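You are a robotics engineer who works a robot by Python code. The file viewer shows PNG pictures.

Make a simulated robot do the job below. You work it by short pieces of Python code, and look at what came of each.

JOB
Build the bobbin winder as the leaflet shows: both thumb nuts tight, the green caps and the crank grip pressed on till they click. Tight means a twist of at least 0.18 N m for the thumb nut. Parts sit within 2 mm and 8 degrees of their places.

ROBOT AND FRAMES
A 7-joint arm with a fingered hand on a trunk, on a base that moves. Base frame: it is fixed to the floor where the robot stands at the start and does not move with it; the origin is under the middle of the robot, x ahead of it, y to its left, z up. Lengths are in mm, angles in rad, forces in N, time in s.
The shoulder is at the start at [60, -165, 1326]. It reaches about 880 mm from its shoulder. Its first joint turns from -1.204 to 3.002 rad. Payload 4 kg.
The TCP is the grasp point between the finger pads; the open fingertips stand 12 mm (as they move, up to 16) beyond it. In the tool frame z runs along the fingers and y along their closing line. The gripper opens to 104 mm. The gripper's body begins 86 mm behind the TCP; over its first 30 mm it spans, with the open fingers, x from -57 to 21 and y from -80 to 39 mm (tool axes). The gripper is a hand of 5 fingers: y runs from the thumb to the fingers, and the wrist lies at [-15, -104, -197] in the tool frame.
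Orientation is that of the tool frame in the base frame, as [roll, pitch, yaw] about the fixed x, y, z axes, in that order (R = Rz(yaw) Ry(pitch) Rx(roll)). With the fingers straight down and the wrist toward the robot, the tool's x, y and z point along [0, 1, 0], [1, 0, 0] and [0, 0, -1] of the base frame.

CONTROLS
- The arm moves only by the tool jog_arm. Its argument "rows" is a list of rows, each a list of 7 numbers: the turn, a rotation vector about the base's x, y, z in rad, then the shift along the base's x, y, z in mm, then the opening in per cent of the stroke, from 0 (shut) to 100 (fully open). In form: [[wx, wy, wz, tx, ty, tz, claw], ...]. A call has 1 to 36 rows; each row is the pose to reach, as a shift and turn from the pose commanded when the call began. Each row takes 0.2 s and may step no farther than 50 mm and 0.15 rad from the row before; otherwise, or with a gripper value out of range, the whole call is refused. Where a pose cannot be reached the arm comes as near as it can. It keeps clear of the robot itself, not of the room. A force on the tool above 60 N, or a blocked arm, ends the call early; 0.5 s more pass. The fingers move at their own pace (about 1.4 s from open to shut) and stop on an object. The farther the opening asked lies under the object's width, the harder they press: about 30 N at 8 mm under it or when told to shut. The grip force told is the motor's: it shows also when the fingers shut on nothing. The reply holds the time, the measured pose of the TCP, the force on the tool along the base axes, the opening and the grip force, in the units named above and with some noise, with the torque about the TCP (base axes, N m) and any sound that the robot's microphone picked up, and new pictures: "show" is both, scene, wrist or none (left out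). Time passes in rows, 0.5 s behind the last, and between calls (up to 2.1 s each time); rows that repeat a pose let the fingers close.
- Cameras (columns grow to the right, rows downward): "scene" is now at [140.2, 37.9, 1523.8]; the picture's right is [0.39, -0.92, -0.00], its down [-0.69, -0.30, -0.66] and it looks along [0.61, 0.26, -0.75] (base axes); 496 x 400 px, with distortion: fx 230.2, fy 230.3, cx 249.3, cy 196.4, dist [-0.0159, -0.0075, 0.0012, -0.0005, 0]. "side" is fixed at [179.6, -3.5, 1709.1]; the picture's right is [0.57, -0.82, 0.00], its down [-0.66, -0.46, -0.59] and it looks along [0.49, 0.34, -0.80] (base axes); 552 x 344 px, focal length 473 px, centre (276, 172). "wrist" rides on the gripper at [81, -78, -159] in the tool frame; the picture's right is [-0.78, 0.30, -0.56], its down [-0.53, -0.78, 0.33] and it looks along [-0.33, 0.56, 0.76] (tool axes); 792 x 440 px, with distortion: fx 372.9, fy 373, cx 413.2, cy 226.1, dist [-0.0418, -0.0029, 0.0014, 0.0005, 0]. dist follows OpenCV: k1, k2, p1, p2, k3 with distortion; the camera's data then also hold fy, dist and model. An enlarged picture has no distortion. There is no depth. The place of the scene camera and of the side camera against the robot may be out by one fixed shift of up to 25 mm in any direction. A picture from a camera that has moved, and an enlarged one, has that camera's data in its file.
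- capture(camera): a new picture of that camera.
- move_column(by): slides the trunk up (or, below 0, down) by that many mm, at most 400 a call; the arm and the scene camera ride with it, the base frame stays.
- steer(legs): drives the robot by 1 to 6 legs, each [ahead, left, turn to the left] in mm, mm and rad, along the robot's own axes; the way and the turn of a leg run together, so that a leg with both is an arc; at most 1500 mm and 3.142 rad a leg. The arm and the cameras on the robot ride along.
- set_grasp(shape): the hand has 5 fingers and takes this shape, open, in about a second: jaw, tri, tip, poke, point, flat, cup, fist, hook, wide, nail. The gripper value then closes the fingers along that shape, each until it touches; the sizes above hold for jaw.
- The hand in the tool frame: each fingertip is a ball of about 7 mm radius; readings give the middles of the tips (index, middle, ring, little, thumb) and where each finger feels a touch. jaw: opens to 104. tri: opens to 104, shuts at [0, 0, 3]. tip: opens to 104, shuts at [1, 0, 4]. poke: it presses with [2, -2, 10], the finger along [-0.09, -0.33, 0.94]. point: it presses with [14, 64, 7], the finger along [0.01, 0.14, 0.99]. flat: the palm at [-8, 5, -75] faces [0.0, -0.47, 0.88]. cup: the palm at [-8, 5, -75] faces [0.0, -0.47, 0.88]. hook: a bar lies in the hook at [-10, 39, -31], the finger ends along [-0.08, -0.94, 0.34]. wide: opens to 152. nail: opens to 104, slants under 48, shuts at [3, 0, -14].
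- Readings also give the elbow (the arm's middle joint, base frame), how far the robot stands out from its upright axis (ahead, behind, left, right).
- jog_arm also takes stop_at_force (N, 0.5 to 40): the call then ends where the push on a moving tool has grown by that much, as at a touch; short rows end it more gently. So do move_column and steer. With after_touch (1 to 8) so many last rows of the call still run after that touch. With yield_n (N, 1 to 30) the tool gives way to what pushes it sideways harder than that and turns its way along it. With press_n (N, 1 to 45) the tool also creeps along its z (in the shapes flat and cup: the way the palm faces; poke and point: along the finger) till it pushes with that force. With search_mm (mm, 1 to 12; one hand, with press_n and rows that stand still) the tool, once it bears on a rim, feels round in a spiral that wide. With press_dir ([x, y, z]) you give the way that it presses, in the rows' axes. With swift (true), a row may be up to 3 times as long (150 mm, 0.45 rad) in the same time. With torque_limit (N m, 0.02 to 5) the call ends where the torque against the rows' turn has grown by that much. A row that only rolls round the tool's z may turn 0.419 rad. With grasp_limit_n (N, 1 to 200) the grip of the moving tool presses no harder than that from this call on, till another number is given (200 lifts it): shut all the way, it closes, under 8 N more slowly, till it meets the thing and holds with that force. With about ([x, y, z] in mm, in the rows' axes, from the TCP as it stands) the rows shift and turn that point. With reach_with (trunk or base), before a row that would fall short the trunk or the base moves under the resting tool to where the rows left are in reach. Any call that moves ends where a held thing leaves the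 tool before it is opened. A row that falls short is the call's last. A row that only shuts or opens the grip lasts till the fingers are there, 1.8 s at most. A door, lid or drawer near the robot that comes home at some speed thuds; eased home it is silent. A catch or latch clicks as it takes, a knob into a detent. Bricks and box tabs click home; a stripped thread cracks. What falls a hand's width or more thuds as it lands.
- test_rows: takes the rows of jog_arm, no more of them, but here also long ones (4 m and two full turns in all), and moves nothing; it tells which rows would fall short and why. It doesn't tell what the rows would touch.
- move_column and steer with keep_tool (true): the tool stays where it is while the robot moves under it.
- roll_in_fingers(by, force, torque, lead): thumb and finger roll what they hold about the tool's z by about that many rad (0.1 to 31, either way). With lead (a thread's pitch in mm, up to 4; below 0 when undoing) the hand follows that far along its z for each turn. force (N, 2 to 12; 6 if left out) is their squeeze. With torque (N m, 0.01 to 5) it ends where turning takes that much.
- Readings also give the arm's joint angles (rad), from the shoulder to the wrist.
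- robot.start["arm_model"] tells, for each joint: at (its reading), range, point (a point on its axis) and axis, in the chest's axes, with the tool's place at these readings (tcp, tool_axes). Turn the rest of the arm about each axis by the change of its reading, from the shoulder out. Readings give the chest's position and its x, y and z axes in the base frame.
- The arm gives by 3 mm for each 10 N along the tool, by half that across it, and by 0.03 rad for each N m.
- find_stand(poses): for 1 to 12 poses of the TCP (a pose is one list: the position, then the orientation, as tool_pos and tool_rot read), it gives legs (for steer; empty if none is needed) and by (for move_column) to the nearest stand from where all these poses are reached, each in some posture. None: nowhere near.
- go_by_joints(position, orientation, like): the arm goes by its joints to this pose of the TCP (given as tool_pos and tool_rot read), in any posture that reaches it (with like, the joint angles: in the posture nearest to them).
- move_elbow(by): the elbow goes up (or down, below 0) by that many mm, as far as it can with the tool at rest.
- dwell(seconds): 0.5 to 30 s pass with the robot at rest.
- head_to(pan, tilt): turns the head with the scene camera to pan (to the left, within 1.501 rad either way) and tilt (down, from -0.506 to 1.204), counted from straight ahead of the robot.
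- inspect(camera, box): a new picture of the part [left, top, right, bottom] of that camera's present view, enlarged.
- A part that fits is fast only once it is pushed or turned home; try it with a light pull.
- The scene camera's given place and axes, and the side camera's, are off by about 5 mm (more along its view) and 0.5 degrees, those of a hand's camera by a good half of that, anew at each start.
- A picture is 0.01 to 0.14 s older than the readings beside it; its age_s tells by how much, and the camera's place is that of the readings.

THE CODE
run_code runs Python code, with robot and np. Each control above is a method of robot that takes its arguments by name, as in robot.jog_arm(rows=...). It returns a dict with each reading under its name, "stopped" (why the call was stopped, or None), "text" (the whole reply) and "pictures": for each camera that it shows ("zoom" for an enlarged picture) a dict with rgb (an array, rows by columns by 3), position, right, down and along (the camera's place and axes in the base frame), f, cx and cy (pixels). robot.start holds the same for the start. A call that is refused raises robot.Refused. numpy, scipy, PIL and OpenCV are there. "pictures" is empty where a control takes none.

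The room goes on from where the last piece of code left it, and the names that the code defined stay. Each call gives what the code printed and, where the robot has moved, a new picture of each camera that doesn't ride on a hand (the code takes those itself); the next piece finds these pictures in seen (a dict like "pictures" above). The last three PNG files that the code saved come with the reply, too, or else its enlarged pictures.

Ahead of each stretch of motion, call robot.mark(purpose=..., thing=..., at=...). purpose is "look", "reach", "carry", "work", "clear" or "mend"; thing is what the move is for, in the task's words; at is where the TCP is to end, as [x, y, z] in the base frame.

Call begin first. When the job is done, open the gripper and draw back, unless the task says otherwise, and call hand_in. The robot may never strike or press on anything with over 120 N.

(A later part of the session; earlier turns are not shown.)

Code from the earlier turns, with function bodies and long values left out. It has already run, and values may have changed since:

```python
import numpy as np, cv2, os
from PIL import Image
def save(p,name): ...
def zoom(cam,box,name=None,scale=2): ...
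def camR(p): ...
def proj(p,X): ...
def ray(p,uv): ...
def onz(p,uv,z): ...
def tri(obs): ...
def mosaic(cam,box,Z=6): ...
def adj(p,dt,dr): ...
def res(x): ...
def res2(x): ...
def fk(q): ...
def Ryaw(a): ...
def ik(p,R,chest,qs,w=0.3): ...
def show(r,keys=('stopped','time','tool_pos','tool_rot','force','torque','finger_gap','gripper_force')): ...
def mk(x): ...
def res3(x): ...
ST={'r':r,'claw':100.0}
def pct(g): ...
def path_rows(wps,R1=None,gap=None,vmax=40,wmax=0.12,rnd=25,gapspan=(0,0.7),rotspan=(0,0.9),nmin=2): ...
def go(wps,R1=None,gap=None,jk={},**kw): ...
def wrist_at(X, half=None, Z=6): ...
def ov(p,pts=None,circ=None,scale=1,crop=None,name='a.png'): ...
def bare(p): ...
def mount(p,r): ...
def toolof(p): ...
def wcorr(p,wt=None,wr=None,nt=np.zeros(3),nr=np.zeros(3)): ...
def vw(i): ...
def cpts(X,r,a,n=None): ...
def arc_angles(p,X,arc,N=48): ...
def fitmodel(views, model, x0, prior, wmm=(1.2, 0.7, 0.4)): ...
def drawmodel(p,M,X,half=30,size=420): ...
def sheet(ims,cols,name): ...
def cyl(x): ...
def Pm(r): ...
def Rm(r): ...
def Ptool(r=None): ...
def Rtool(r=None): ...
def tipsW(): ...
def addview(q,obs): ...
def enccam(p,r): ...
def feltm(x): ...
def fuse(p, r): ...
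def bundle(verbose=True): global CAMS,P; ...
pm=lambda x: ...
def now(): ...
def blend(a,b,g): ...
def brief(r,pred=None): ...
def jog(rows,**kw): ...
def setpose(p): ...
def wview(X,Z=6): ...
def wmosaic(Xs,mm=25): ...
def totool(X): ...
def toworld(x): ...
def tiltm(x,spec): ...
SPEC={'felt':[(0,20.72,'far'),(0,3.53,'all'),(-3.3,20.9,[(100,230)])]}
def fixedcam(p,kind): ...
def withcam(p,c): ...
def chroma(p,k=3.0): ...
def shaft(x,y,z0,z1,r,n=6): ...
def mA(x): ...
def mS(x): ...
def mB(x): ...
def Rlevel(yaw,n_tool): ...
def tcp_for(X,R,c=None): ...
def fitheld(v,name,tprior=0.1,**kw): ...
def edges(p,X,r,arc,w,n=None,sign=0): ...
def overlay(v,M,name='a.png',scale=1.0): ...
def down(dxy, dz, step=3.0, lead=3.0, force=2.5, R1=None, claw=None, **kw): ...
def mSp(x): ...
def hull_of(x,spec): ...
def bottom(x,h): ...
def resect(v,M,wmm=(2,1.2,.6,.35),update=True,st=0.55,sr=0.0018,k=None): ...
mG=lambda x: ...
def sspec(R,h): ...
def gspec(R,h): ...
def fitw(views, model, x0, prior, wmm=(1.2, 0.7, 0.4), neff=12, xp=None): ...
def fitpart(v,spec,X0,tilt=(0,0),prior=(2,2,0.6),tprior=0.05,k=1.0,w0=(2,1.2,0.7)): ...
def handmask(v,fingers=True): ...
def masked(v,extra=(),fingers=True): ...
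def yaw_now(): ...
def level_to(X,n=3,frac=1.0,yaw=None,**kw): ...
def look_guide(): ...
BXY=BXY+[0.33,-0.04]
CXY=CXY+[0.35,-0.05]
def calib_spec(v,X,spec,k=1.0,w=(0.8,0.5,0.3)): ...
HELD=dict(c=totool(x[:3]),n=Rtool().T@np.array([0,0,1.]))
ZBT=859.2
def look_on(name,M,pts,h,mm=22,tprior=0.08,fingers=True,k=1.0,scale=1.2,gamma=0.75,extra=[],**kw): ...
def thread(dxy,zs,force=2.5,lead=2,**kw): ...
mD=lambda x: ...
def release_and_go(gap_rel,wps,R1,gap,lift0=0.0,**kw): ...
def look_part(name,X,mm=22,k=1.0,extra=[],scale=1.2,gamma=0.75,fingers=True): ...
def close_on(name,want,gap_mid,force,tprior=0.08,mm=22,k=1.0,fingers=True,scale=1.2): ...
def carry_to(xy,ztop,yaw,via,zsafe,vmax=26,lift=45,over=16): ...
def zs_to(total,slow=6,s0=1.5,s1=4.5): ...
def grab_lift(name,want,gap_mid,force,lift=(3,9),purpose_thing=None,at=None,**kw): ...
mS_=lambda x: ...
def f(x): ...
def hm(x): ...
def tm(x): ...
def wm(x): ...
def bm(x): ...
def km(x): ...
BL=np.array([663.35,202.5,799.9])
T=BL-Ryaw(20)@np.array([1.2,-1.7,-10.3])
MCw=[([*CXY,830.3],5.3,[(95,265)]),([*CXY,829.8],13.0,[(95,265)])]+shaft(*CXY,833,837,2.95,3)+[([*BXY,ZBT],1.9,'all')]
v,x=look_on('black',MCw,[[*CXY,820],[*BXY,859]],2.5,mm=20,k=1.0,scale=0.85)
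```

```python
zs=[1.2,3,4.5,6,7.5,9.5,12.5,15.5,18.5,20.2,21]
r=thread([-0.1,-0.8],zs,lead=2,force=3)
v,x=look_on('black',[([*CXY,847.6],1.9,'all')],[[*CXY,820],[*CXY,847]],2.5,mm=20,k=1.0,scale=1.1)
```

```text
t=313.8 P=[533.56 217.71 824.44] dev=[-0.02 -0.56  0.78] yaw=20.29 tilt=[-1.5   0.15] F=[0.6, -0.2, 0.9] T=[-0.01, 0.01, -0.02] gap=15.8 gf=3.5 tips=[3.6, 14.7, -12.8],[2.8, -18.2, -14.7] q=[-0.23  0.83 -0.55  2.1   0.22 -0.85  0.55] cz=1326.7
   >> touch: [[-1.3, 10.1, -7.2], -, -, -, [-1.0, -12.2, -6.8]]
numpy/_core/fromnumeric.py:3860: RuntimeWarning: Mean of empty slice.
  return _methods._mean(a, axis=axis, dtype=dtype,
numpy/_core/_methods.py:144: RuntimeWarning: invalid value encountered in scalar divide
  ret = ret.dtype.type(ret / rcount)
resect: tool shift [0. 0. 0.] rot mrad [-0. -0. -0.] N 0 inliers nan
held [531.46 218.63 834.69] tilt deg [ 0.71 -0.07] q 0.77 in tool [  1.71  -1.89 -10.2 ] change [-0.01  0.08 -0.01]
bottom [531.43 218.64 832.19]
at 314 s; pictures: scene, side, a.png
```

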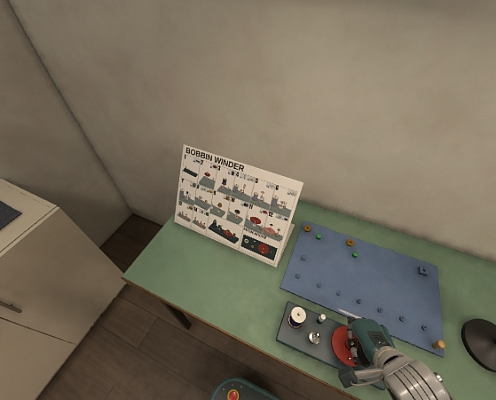

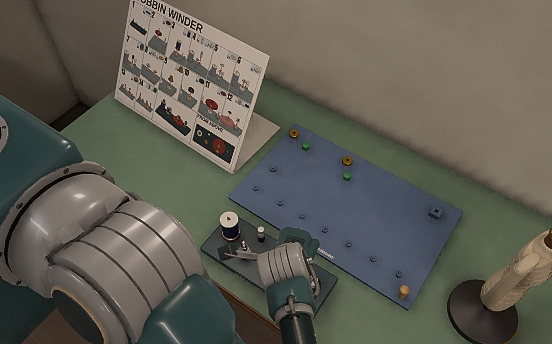

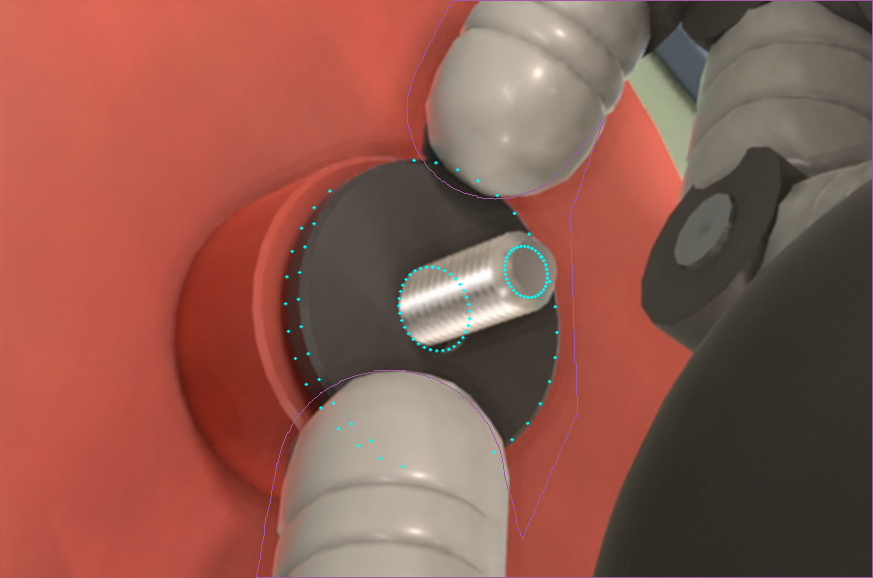

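```python
z=zoom('side',[112,68,204,125],'a.png',2)
z=zoom('side',[150,90,242,170],'b.png',2)
z=zoom('scene',[172,196,255,262],'c.png',2)
```

```text
at 314 s; pictures: a.png, b.png, c.png
```

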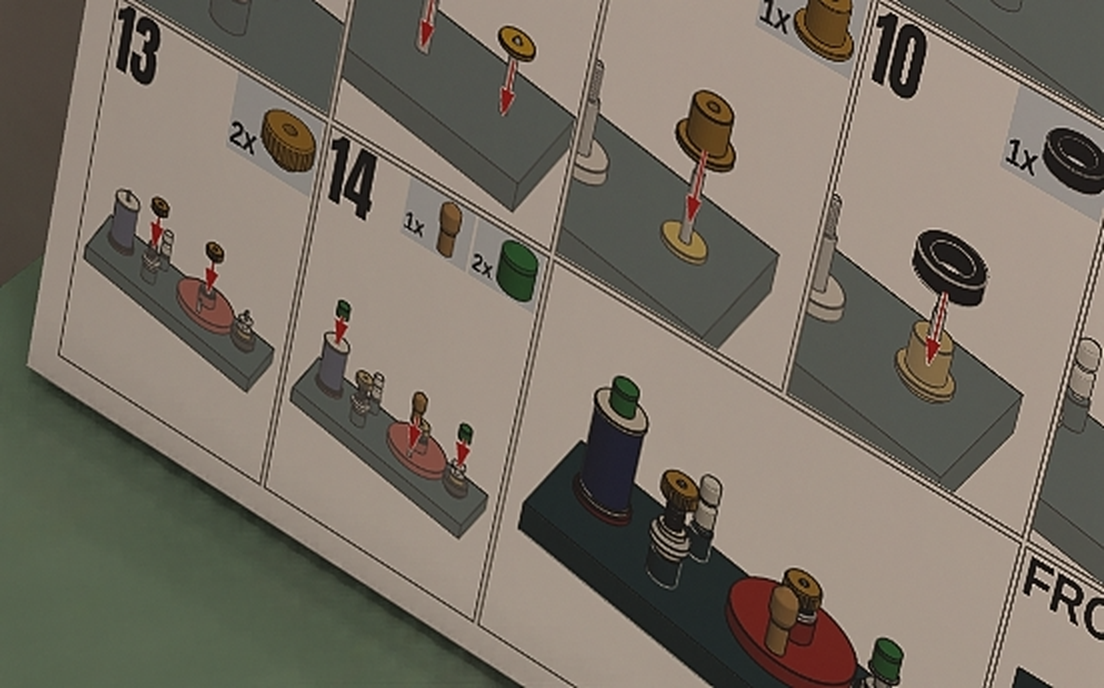

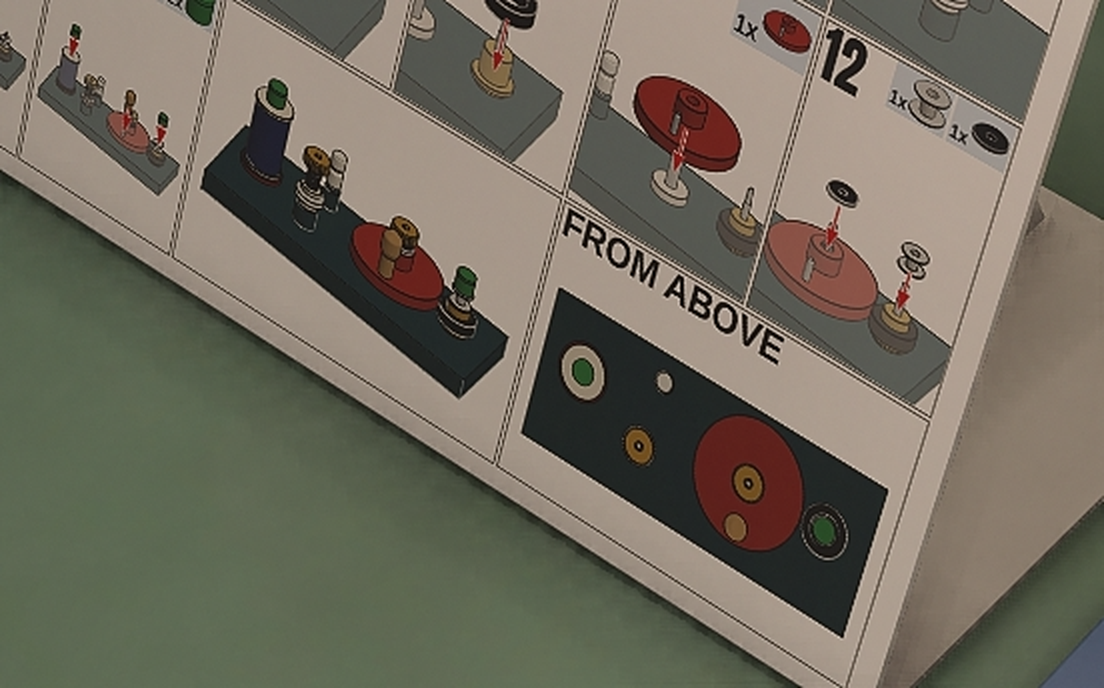

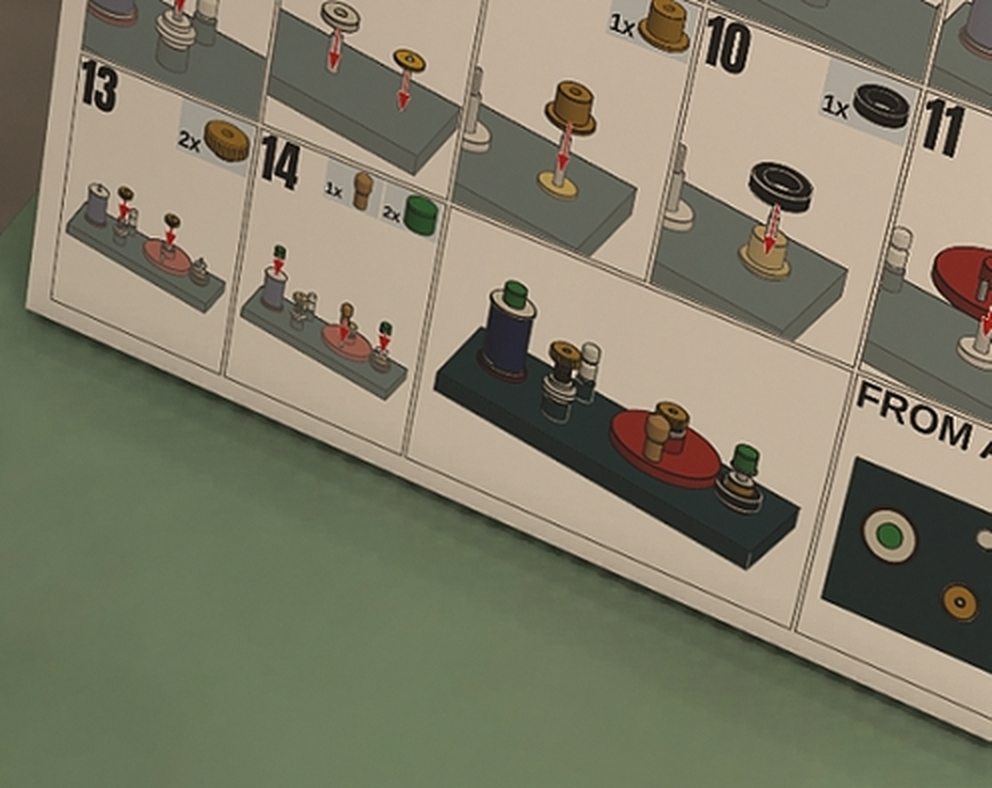

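```python
robot.mark(purpose='clear',thing='black washer',at=[533.5,217.7,862])
r=jog([[0,0,0,0,0,0,pct(29)],[0,0,0,0,0,1.5,pct(31)]])
v=masked(wmosaic([[*CXY,834]],22)); x,q=fitpart(v,SPEC['black'],[*CXY,833.9],tprior=0.05); print('black',x[:3],np.degrees(x[3:]),q); overlay(v,tiltm(x,SPEC['black']),'b.png',0.8)
N2=np.array([853.9,254.6,804.0]); R1=Ryaw(8); T=N2-R1@np.array([1.0,0,0.5]); p=Ptool()
robot.mark(purpose='reach',thing='thumb nut for C',at=list(map(float,T)))
r=go([p+[0,0,42],[690,236,872],T+[0,0,38]],R1,vmax=38,rnd=22,rotspan=(0.2,0.9))
r=robot.set_grasp(shape='tip'); ST['claw']=100.; brief(r,ST['pose'])
v=masked(wmosaic([N2+[0,0,-5]],22)); overlay(v,[(N2,3.35,'all')],'a.png',1.3); print(ST['r']['fingertips'])
```

```text
t=315.5 P=[533.64 217.61 825.44] dev=[ 0.16 -0.21 -0.99] yaw=20.28 tilt=[-1.5  0.2] F=[0.2, -0.4, -0.2] T=[-0.02, 0.01, 0.03] gap=30.3 gf=0.0 tips=[2.3, 21.9, -14.0],[2.1, -24.2, -15.6] q=[-0.23  0.83 -0.55  2.1   0.22 -0.85  0.55] cz=1326.6
black [532.15 218.02 834.32] [-0.4   0.18] 0.735632183908046
t=318.9 P=[853.77 253.94 842.29] dev=[-0.55  0.67 -0.42] yaw=7.86 tilt=[0.04 0.08] F=[-0.3, 0.7, 0.0] T=[0.0, -0.05, -0.03] gap=30.4 gf=0.1 tips=[2.3, 21.9, -14.0],[2.1, -24.2, -15.6] q=[ 0.61  0.31 -0.62  1.14  0.37 -0.92  0.33] cz=1326.9
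t=319.8 P=[853.65 254.05 842.13] dev=[-0.23  0.21 -0.32] yaw=7.78 tilt=[0.07 0.11] F=[-0.4, 0.4, -0.3] T=[0.02, 0.0, -0.04] gap=98.3 gf=0.1 tips=[0.4, 57.9, 2.0],[1.4, -58.4, 1.9] q=[ 0.61  0.31 -0.62  1.14  0.37 -0.92  0.33] cz=1326.9
[[0.4, 57.9, 2.0], [-8.9, -3.4, -46.9], [-25.2, -6.4, -55.4], [-37.1, -7.9, -62.5], [1.4, -58.4, 1.9]]
at 320 s; pictures: scene, side, b.png, a.png
```

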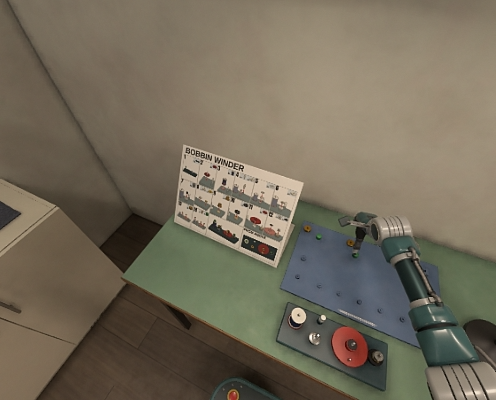

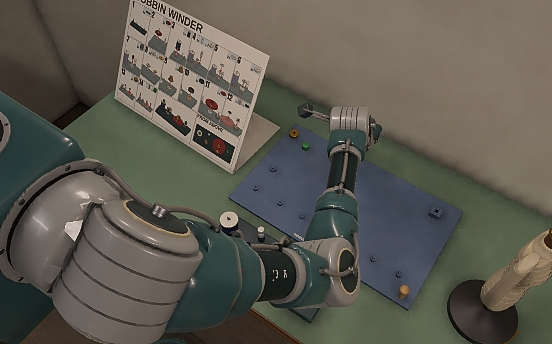

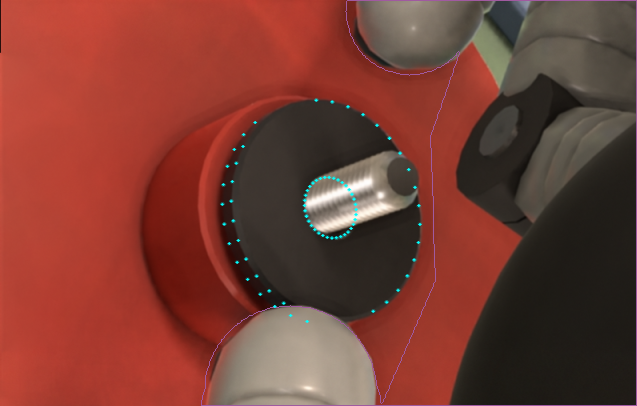

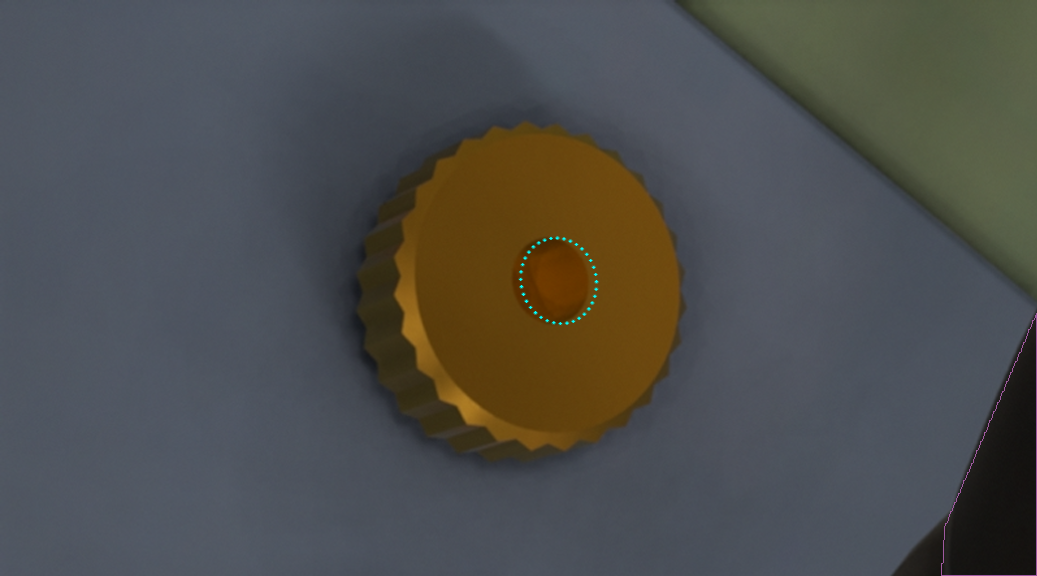

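```python
vc=chroma(v,1.5)
def nm(x):
    c=np.r_[x[:3]]
    return [(c,x[3],'all'),(c,x[4],[(110,290)]),(c+[0,0,-1],x[5],[(-85,85)]),(c+[0,0,x[6]],x[5],[(110,250)])]
x0=np.r_[onz(v,np.array([[551/1.3,281/1.3]]),804.0)[0]]
xx,q=fitmodel([vc],nm,[*x0,3.35,11.7,12.6,-9.5],[1,1,.3,.15,.4,.4,1.5],wmm=(0.9,.7,.5)); print(xx,q,totool(xx[:3])); overlay(v,nm(xx),'a.png',1.3)
zs_=fixedcam(zoom('side',[294-23,133-14,294+23,133+15]),'side'); Image.fromarray(np.clip(255*(zs_['rgb']/255.)**0.7,0,255).astype(np.uint8)).resize((920,580),Image.LANCZOS).save('b.png')
```

```text
[853.47 255.19 803.99   3.34  11.63  12.33  -8.65] 0.8035714285714286 [ 1.09 -0.08 38.14]
at 320 s; pictures: a.png, b.png
```

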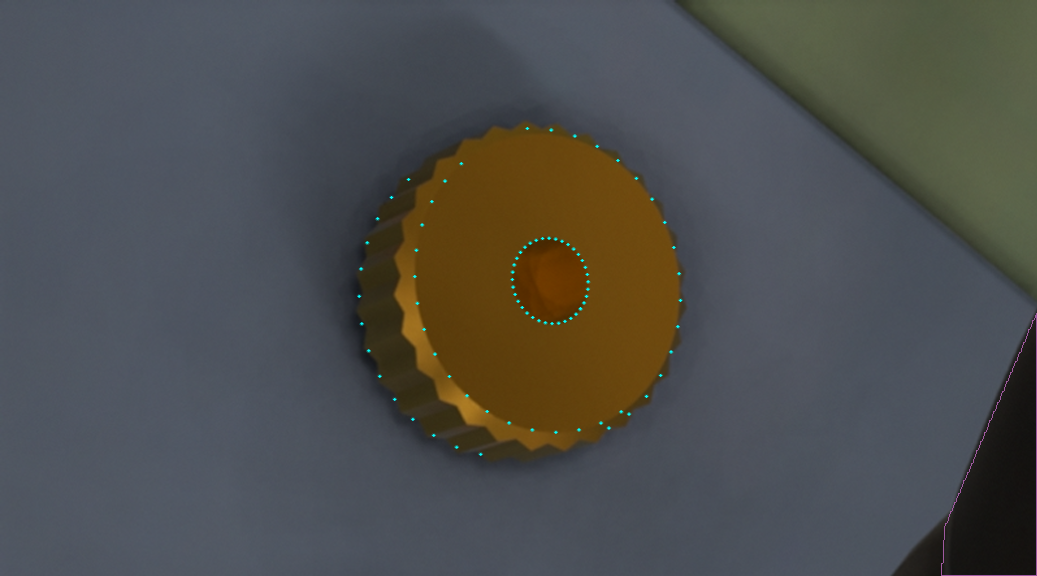

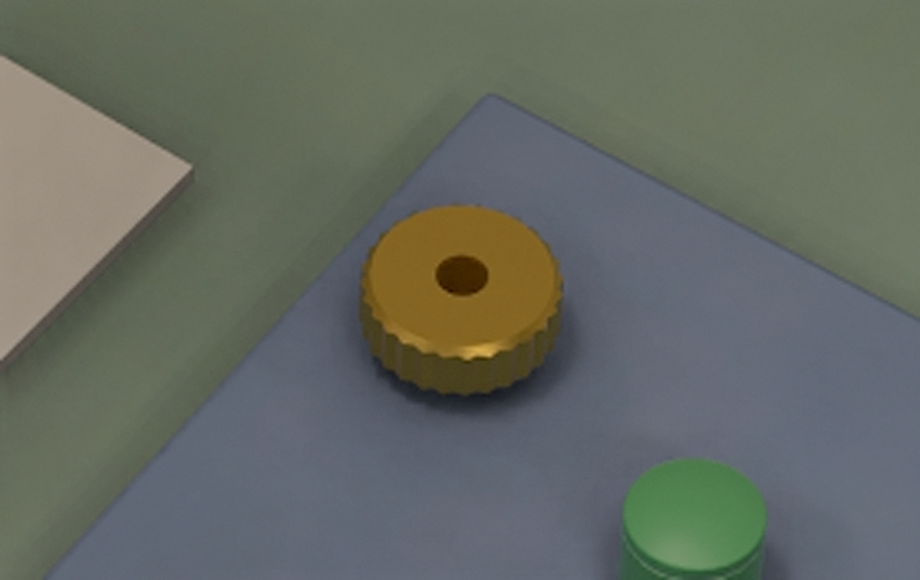

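```python
SPEC['nut']=[(0,3.34,'all'),(0,11.63,[(120,280)]),(-1,12.35,[(-85,85)]),(-8.65,12.35,[(110,250)])]
N2=np.array([853.55,255.0,804.0]); T=N2-Ryaw(8)@np.array([0.8,0,-0.5])
r=go([T],Ryaw(8),gap=36,vmax=9,gapspan=(0,0.45),nmin=7)
v,x=look_part('nut',N2,mm=26,k=1.5,gamma=0.7); print(ST['r']['fingertips'])
```

```text
t=321.7 P=[853.53 254.34 802.89] dev=[-0.26  0.27 -1.22] yaw=8.10 tilt=[-0.2   0.02] F=[-0.2, 0.1, 0.0] T=[0.0, 0.0, -0.01] gap=36.8 gf=0.2 tips=[0.2, 23.1, 3.8],[0.5, -26.2, 3.2] q=[ 0.61  0.27 -0.64  1.    0.37 -0.8   0.29] cz=1326.9
part [853.28 255.13 803.62] 0.82 in tool [ 0.82 -0.14 -0.73] tips mid [ 0.35 -1.55  3.5 ]
[[0.2, 23.1, 3.8], [-8.5, -4.1, -49.3], [-25.3, -6.9, -56.2], [-37.0, -9.2, -61.8], [0.5, -26.2, 3.2]]
at 322 s; pictures: scene, side, a.png
```

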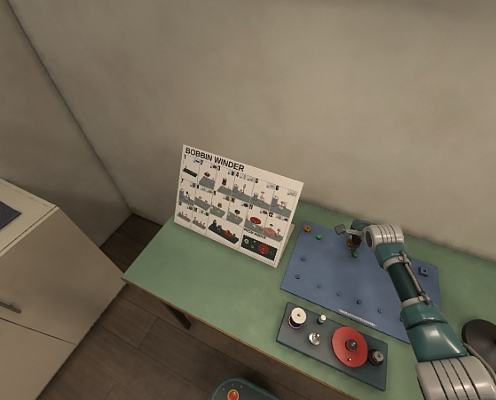

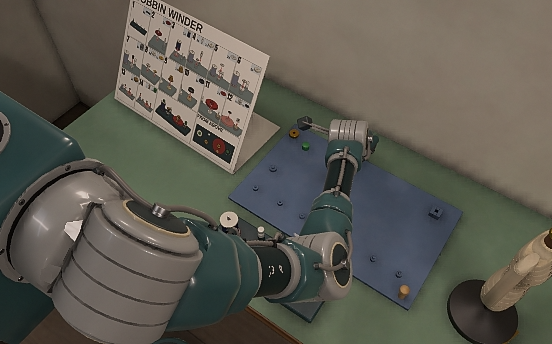

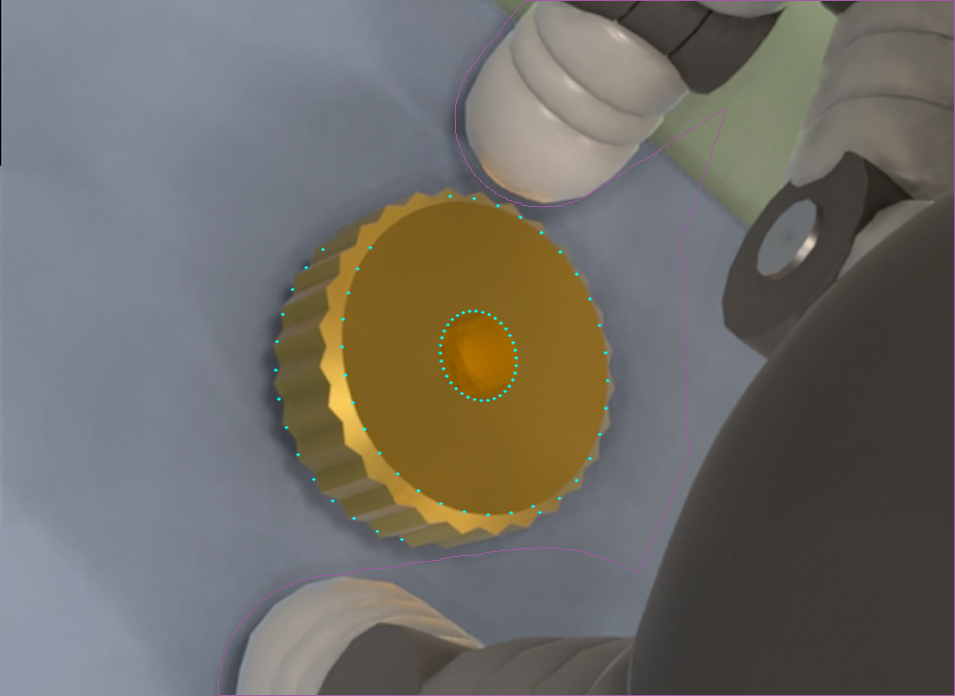

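```python
SPEC['nut']=[(0,3.34,'all'),(0,11.63,[(120,280)]),(-1,12.45,[(-85,85)]),(-8.65,12.45,[(110,250)])]
out=grab_lift('nut',[0.4,-1.0,-0.9],30,6,purpose_thing='thumb nut onto C',at=[532,219,852],k=1.5,mm=26,scale=1.1)
```

```text
t=323.6 P=[855.   254.81 802.93] dev=[ 1.34 -0.13  0.42] yaw=8.17 tilt=[-0.3   0.05] F=[0.3, -0.2, 0.0] T=[-0.01, 0.02, -0.02] gap=22.5 gf=5.9 tips=[0.4, 17.4, 4.0],[0.0, -17.9, 2.6] q=[ 0.62  0.26 -0.64  1.    0.37 -0.8   0.29] cz=1326.9
   >> touch: [[0.8, 12.5, 4.8], -, -, -, [-1.1, -12.3, 2.5]]
held [855.44 255.47 803.36] tilt deg [0.91 0.57] q 0.89 in tool [ 0.58  0.53 -0.44] change [0.02 2.19 0.25]
t=324.5 P=[855.18 254.47 812.31] dev=[ 0.37 -0.68  0.77] yaw=8.19 tilt=[-0.34  0.03] F=[0.6, -0.1, -1.1] T=[-0.01, 0.02, 0.03] gap=22.5 gf=5.8 tips=[0.4, 17.4, 4.0],[0.0, -17.9, 2.6] q=[ 0.62  0.28 -0.63  1.03  0.38 -0.83  0.3 ] cz=1326.9
   >> touch: [[1.5, 12.5, 4.3], -, -, -, [-0.5, -12.0, 3.6]]
held [855.69 255.01 812.58] tilt deg [0.71 0.71] q 0.94 in tool [ 0.46  0.58 -0.27] change [-0.12  0.05  0.17]
bottom [855.64 254.96 808.58]
at 324 s; pictures: scene, side, a.png
```

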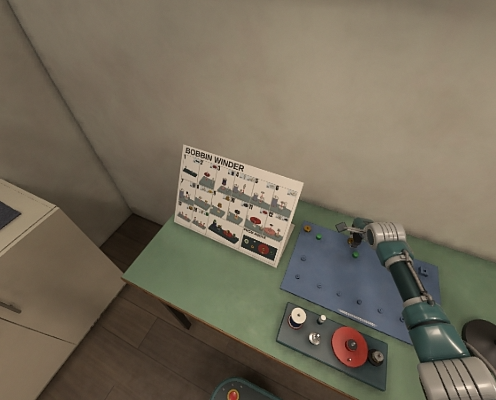

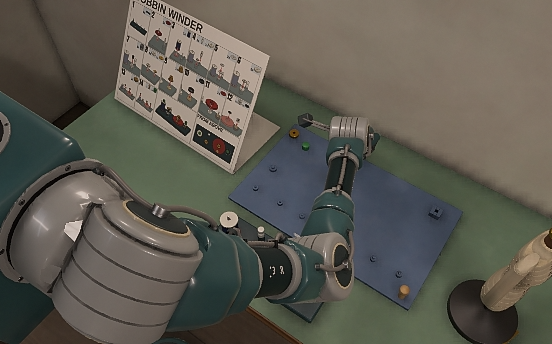

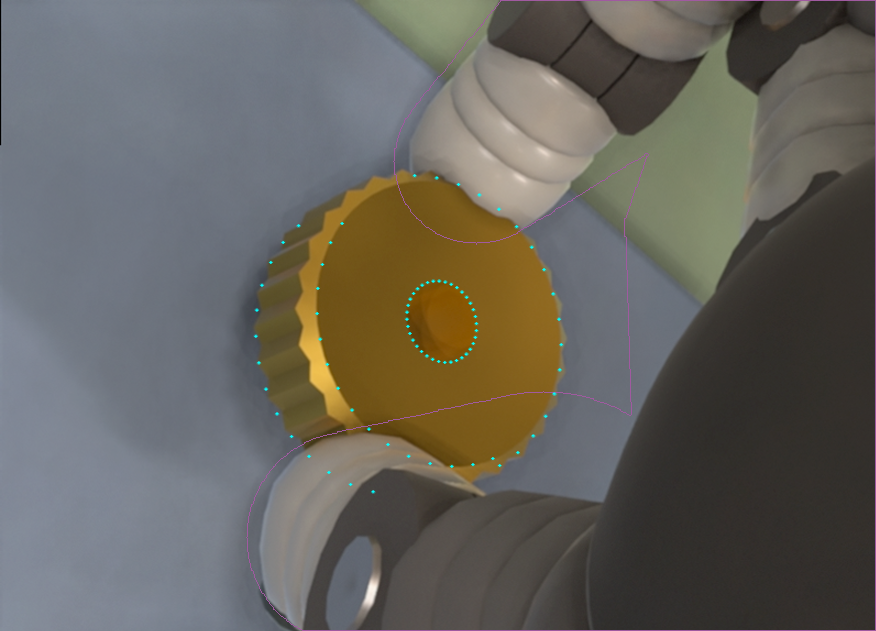

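```python
r=carry_to(CXY,866.0,8,[690,237],876,vmax=30,lift=40,over=12)
MCb=[([*CXY,833.9],3.1,[(110,250)]),([*CXY,833.35],11.88,[(95,265)]),([*CXY,829.8],13.0,[(110,250)])]+shaft(*CXY,835.5,841,2.95,4)+[([*BXY,ZBT],1.9,'all')]
v,x=look_on('nut',MCb,[[*CXY,820],[*BXY,859]],13.5,mm=20,k=1.5,scale=0.85)
```

```text
t=328.5 P=[530.75 218.63 865.41] dev=[-0.39  0.42 -0.62] yaw=8.00 tilt=[0.42 0.63] F=[-0.4, 0.5, -0.3] T=[-0.03, 0.0, 0.0] gap=22.5 gf=5.7 tips=[0.4, 17.4, 4.0],[0.1, -16.6, 3.3] q=[-0.3   0.78 -0.48  2.26  0.04 -1.04  0.76] cz=1327.5
   >> touch: [[0.2, 13.4, 3.9], -, -, -, [-1.1, -11.8, 3.6]]
resect: tool shift [-0.36 -0.33 -0.63] rot mrad [ 0.13  0.18 -0.03] N 103 inliers 0.68
held [530.86 218.8  865.04] tilt deg [0.11 0.19] q 0.91 in tool [ 0.44  0.54 -0.25] change [-0.02 -0.04  0.02]
bottom [530.83 218.76 851.54]
at 329 s; pictures: scene, side, a.png
```

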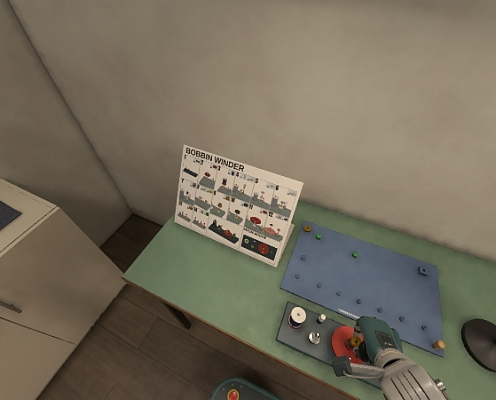

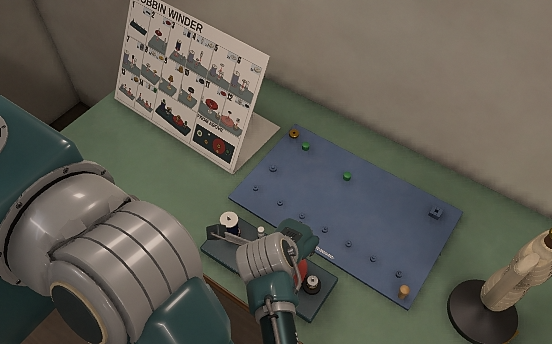

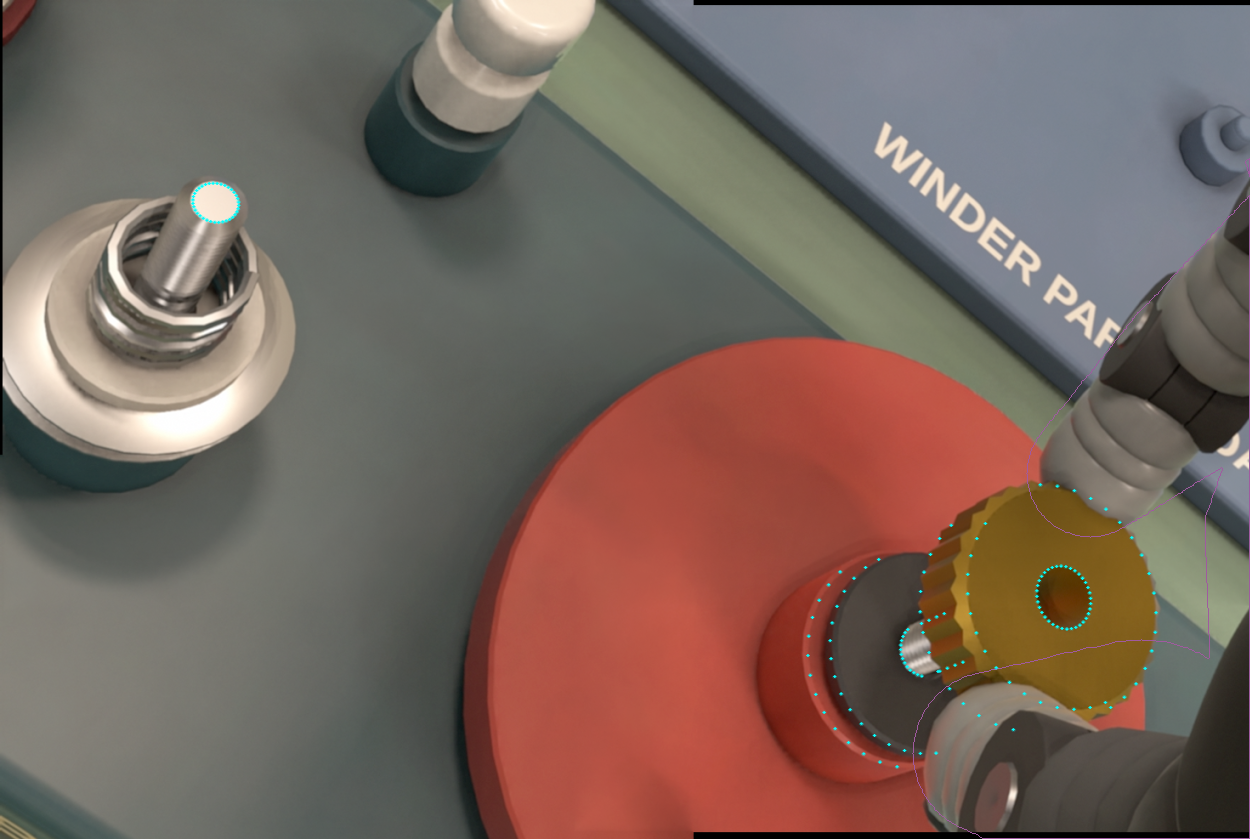

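```python
zs=[1,2.5,4,5.3,6.6,7.9,9.2,10.5,11.8,13.1,14.4,15.7,17]
r=thread([0.6,0.2],zs,lead=2,force=2.5)
v,x=look_on('nut',MCb[1:3]+MCb[-1:],[[*CXY,820],[*BXY,859]],13.5,mm=20,k=1.5,scale=0.85,extra=[([*CXY,847.6],1.9,'all')])
print([l for l in r['text'].split('\n') if 'allow' in l])
```

```text
t=331.8 P=[531.36 218.48 850.43] dev=[ 0.38 -0.01  2.65] yaw=7.98 tilt=[0.49 0.49] F=[0.0, 0.1, 1.3] T=[-0.02, 0.01, 0.03] gap=22.8 gf=6.0 tips=[0.4, 17.4, 4.0],[0.4, -17.8, 1.9] q=[-0.3   0.77 -0.5   2.21  0.02 -1.    0.77] cz=1327.8
   >> touch: [[0.9, 12.9, 4.0], -, -, -, [0.8, -11.6, 3.7]]
   >> stopped in row 13: the force on the tool changed by as much as was asked; the commanded pose now lies on the row's line, as far along as the tool got
resect: tool shift [-0.12 -0.38 -0.  ] rot mrad [-0.98 -0.52  1.59] N 76 inliers 0.57
held [531.85 218.81 850.93] tilt deg [-0.36 -0.28] q 0.85 in tool [ 0.62  0.7  -0.49] change [ 0.17  0.16 -0.24]
bottom [531.93 218.88 837.43]
["joints allow a turn about the tool's z of: [1.92, -4.887]"]
at 332 s; pictures: scene, side, a.png
```

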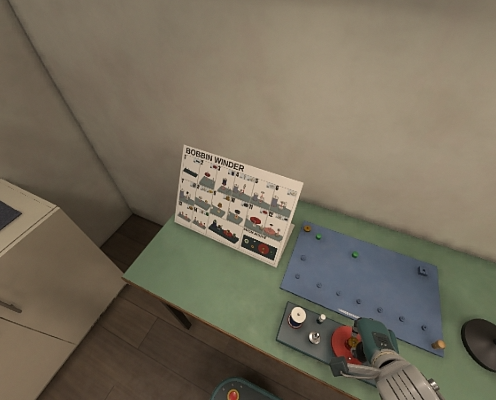

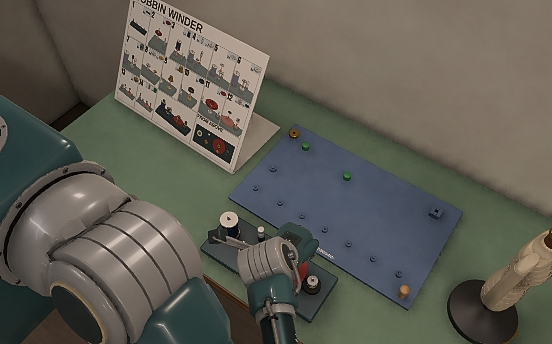

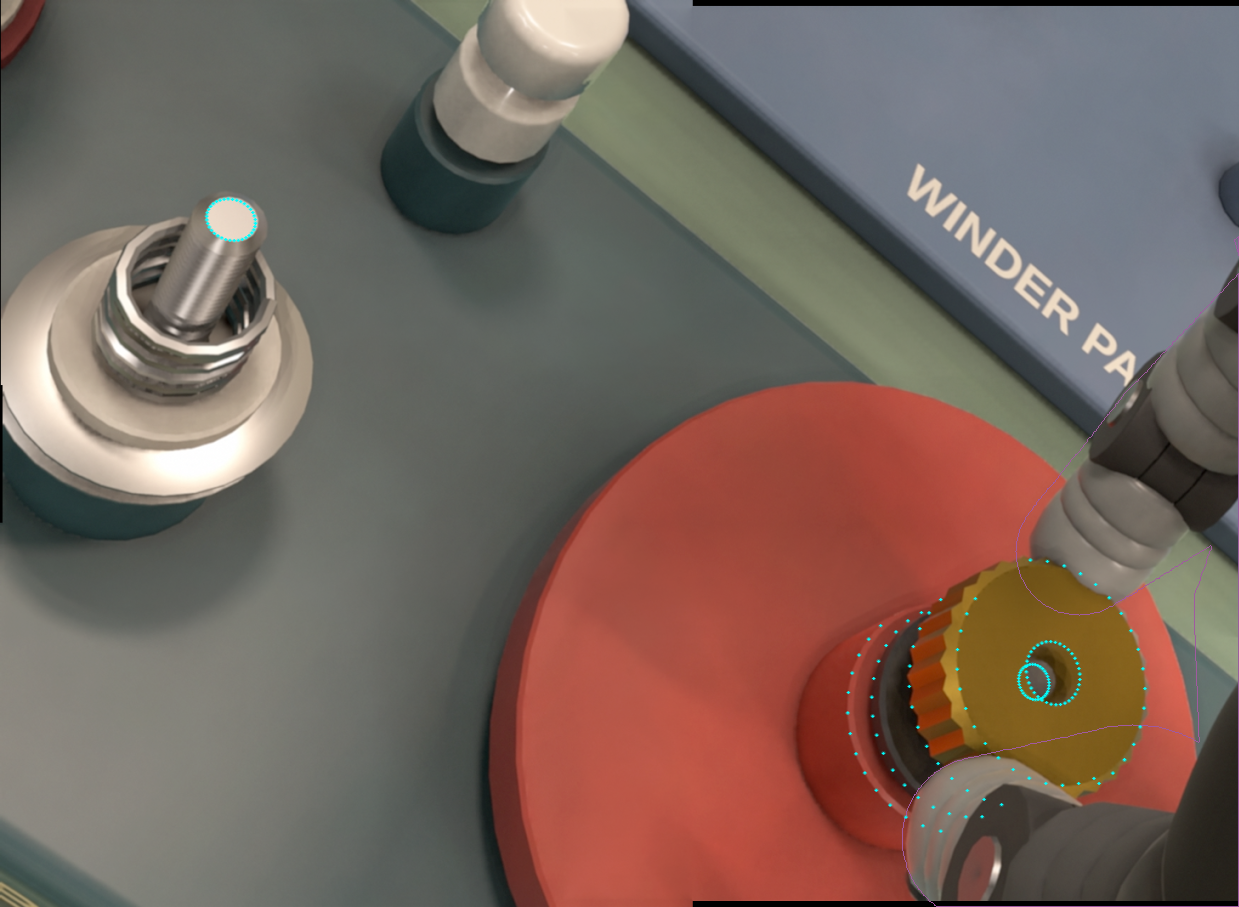

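```python
robot.mark(purpose='work',thing='screw the thumb nut on C tight',at=[531.3,218.2,847.4])
x_before=x.copy()
r=robot.roll_in_fingers(by=6.3,force=6,torque=0.24,lead=1.0); ST['claw']=pct(r['finger_gap']); brief(r)
HELD['c']=totool(x_before[:3]-[0,0,1.0])
v,x=look_on('nut',MCb[1:3]+MCb[-1:],[[*CXY,820],[*BXY,859]],13.5,mm=20,k=1.5,scale=0.85,extra=[([*CXY,847.6],1.9,'all')],prior=(0.5,0.5,1.5))
```

```text
t=352.3 P=[530.57 218.94 848.97] dev=None yaw=7.90 tilt=[0.49 0.5 ] F=[0.0, 0.0, -0.4] T=[0.0, 0.01, 0.0] gap=28.5 gf=0.0 tips=[8.0, 20.9, 4.1],[-6.4, -20.4, 2.8] q=[-0.3   0.77 -0.5   2.21  0.02 -1.    0.77] cz=1327.8
   >> fingers rolled: 6.37
   >> strokes: 10
resect: tool shift [ 0.05 -0.71 -0.04] rot mrad [ 0.71  0.71 -1.81] N 86 inliers 0.52
held [531.45 218.64 848.99] tilt deg [0.21 0.01] q 0.69 in tool [ 0.29  0.88 -0.05] change [ 0.59 -0.38  0.9 ]
bottom [531.4  218.63 835.49]
at 352 s; pictures: scene, side, a.png
```

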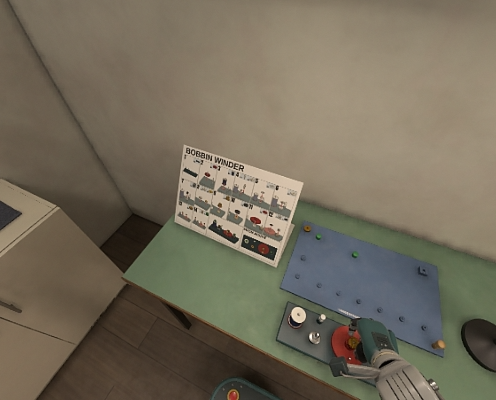

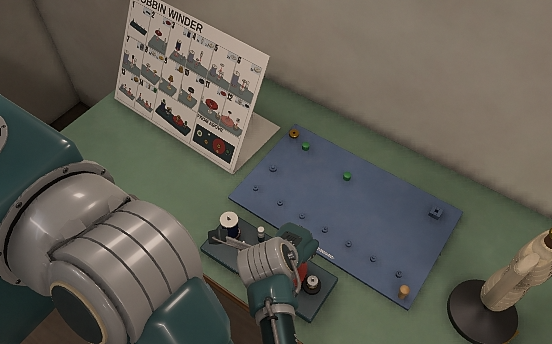

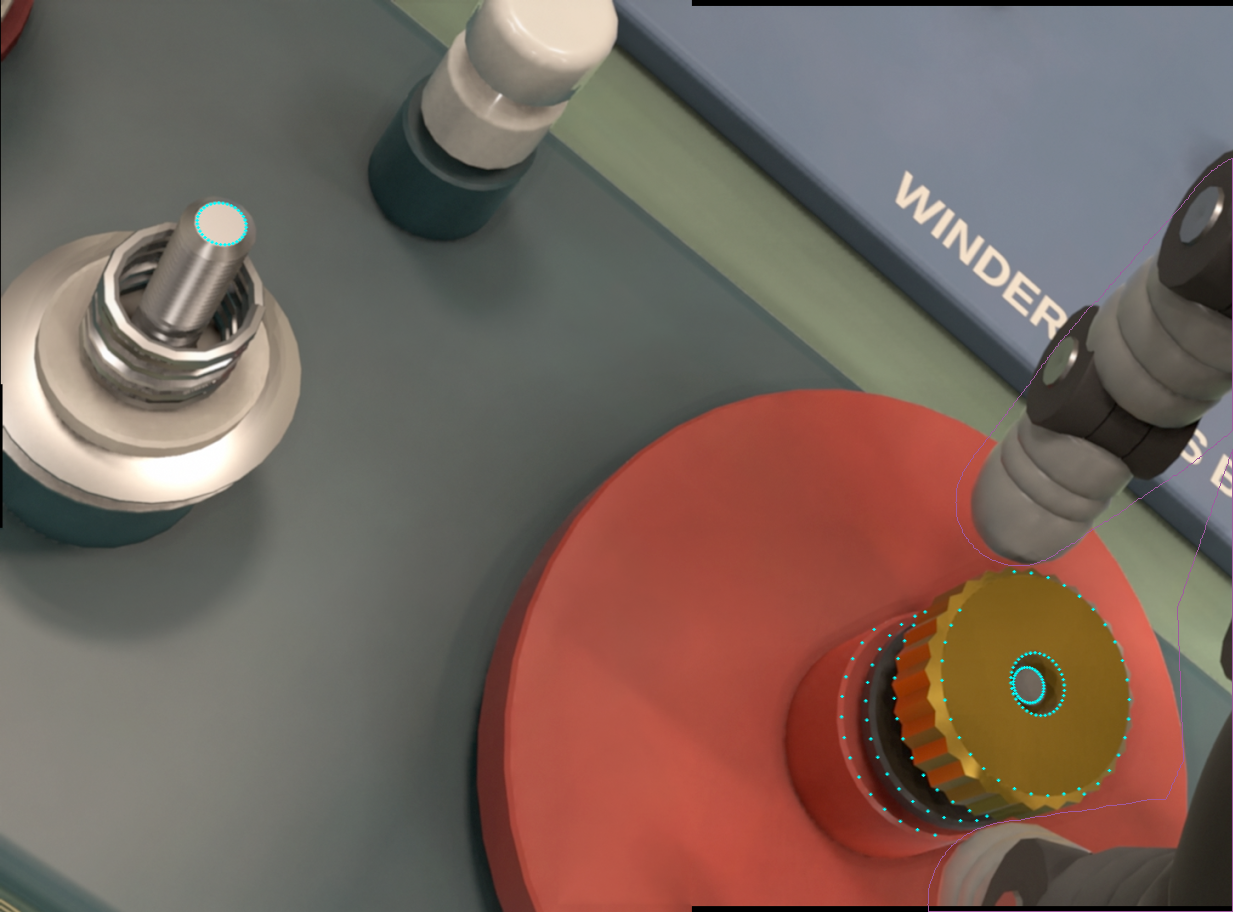

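```python
x_before=x.copy()
r=robot.roll_in_fingers(by=18,force=6,torque=0.24,lead=1.5); ST['claw']=pct(r['finger_gap']); brief(r)
HELD['c']=totool(x_before[:3]-[0,0,1.5]); HELD['n']=Rtool().T@np.array([0,0,1.])
v,x=look_on('nut',MCb[1:3]+MCb[-1:],[[*CXY,820],[*BXY,859]],13.5,mm=20,k=1.5,scale=0.85,extra=[([*CXY,847.6],1.9,'all')],prior=(0.5,0.5,1.5))
```

```text
t=488.7 P=[526.16 235.8  842.37] dev=None yaw=-32.47 tilt=[-1.63  1.69] F=[0.9, 0.0, -0.4] T=[0.03, 0.0, 0.01] gap=90.8 gf=0.1 tips=[0.4, 57.6, 1.8],[0.3, -60.8, 0.9] q=[-0.39  0.16 -0.34  2.16 -0.48 -1.37  0.96] cz=1328.2
   >> mean force: [2.48, 1.07, -0.18]
   >> fingers rolled: 17.994
   >> strokes: 26
resect: tool shift [-0.12 -1.09  0.59] rot mrad [-0.29 -0.   -0.17] N 83 inliers 0.6
held [531.97 218.42 846.57] tilt deg [-0.84  0.51] q 0.7 in tool [-10.53  13.59  -4.25] change [1.06 0.13 1.52]
bottom [532.16 218.3  833.07]
at 493 s; pictures: scene, side, a.png
```

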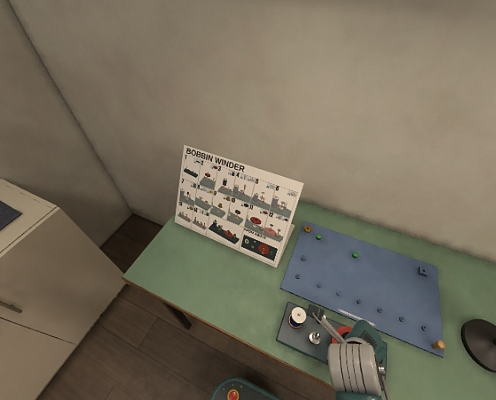

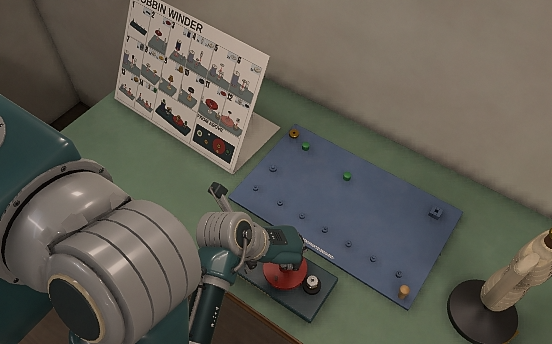

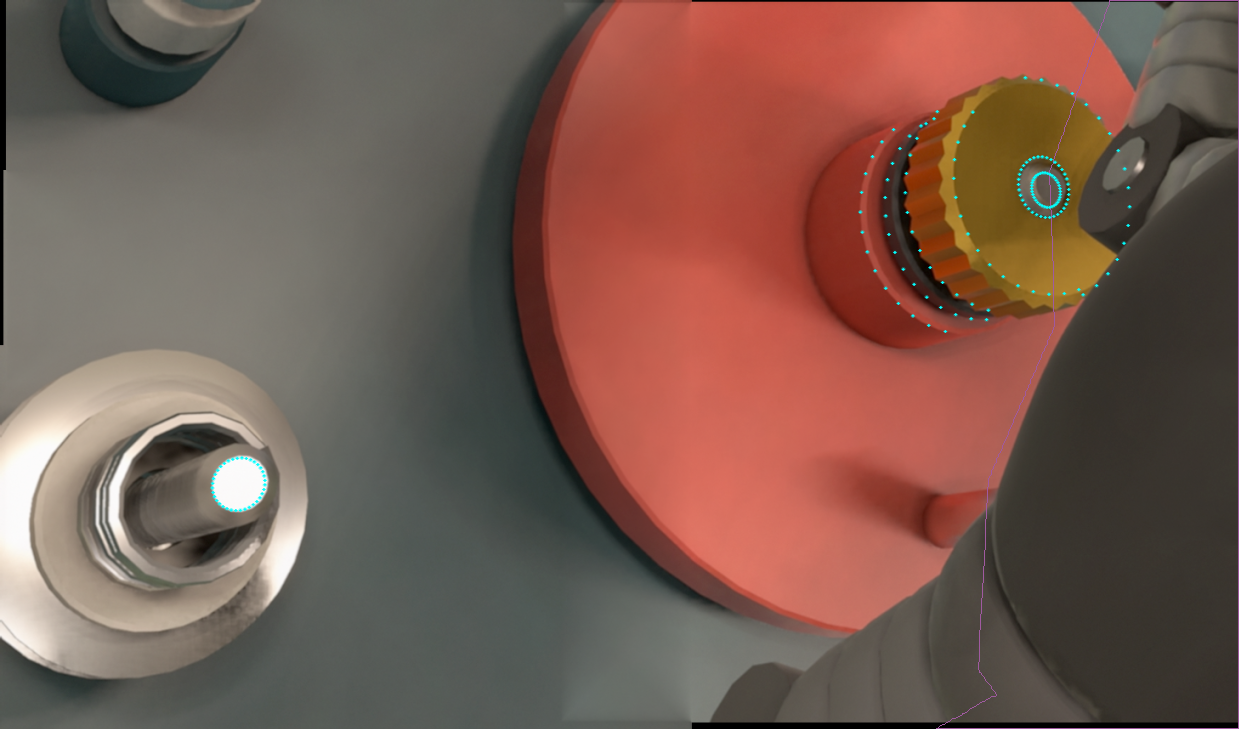

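```python
print(r['text']); print({k:v for k,v in r.items() if k not in('text','pictures')})
z=zoom('side',[205,200,345,310],'a.png',2)
z=zoom('scene',[275,292,395,392],'b.png',2)
Image.fromarray(robot.capture(camera='wrist')['pictures']['wrist']['rgb']).save('c.png')
```

```text
time: 488.7
tool_pos: [526.6, 236.0, 842.3]
tool_rot: [-3.102, -0.007, 1.003]
force: [0.9, 0.0, -0.4]
mean force: [2.48, 1.07, -0.18]
torque: [0.03, 0.0, 0.01]
finger_gap: 90.8
gripper_force: 0.1
shape: tip
fingertips: [[0.4, 57.6, 1.8], [-8.8, -2.9, -47.2], [-25.7, -7.2, -55.8], [-36.4, -8.3, -61.6], [0.3, -60.8, 0.9]]
joint angles: [-0.387, 0.159, -0.337, 2.157, -0.475, -1.372, 0.956]
elbow: [139.2, 159.4, 1011.7]
trunk travel left (down, up): [-824.0, 86.0]
robot x, y, heading: [191.2, 372.1, 0.0]
stands out: [398.0, 240.0, 240.0, 277.0]
chest position: [189.0, 368.1, 1328.2]
chest axes: [[1.0, 0.0039, -0.0003], [-0.0039, 1.0, 0.0017], [0.0003, -0.0017, 1.0]]
head pan, tilt: [0.405, 0.85]
fingers rolled: 17.994
strokes: 26
{'stopped': None, 'time': 488.7, 'tool_pos': [526.6, 236.0, 842.3], 'tool_rot': [-3.102, -0.007, 1.003], 'force': [0.9, 0.0, -0.4], 'mean force': [2.48, 1.07, -0.18], 'torque': [0.03, 0.0, 0.01], 'finger_gap': 90.8, 'gripper_force': 0.1, 'shape': 'tip', 'fingertips': [[0.4, 57.6, 1.8], [-8.8, -2.9, -47.2], [-25.7, -7.2, -55.8], [-36.4, -8.3, -61.6], [0.3, -60.8, 0.9]], 'joint angles': [-0.387, 0.159, -0.337, 2.157, -0.475, -1.372, 0.956], 'elbow': [139.2, 159.4, 1011.7], 'trunk travel left (down, up)': [-824.0, 86.0], 'robot x, y, heading': [191.2, 372.1, 0.0], 'stands out': [398.0, 240.0, 240.0, 277.0], 'chest position': [189.0, 368.1, 1328.2], 'chest axes': [[1.0, 0.0039, -0.0003], [-0.0039, 1.0, 0.0017], [0.0003, -0.0017, 1.0]], 'head pan, tilt': [0.405, 0.85], 'fingers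 rolled': 17.994, 'strokes': 26}
at 496 s; pictures: a.png, b.png, c.png
```

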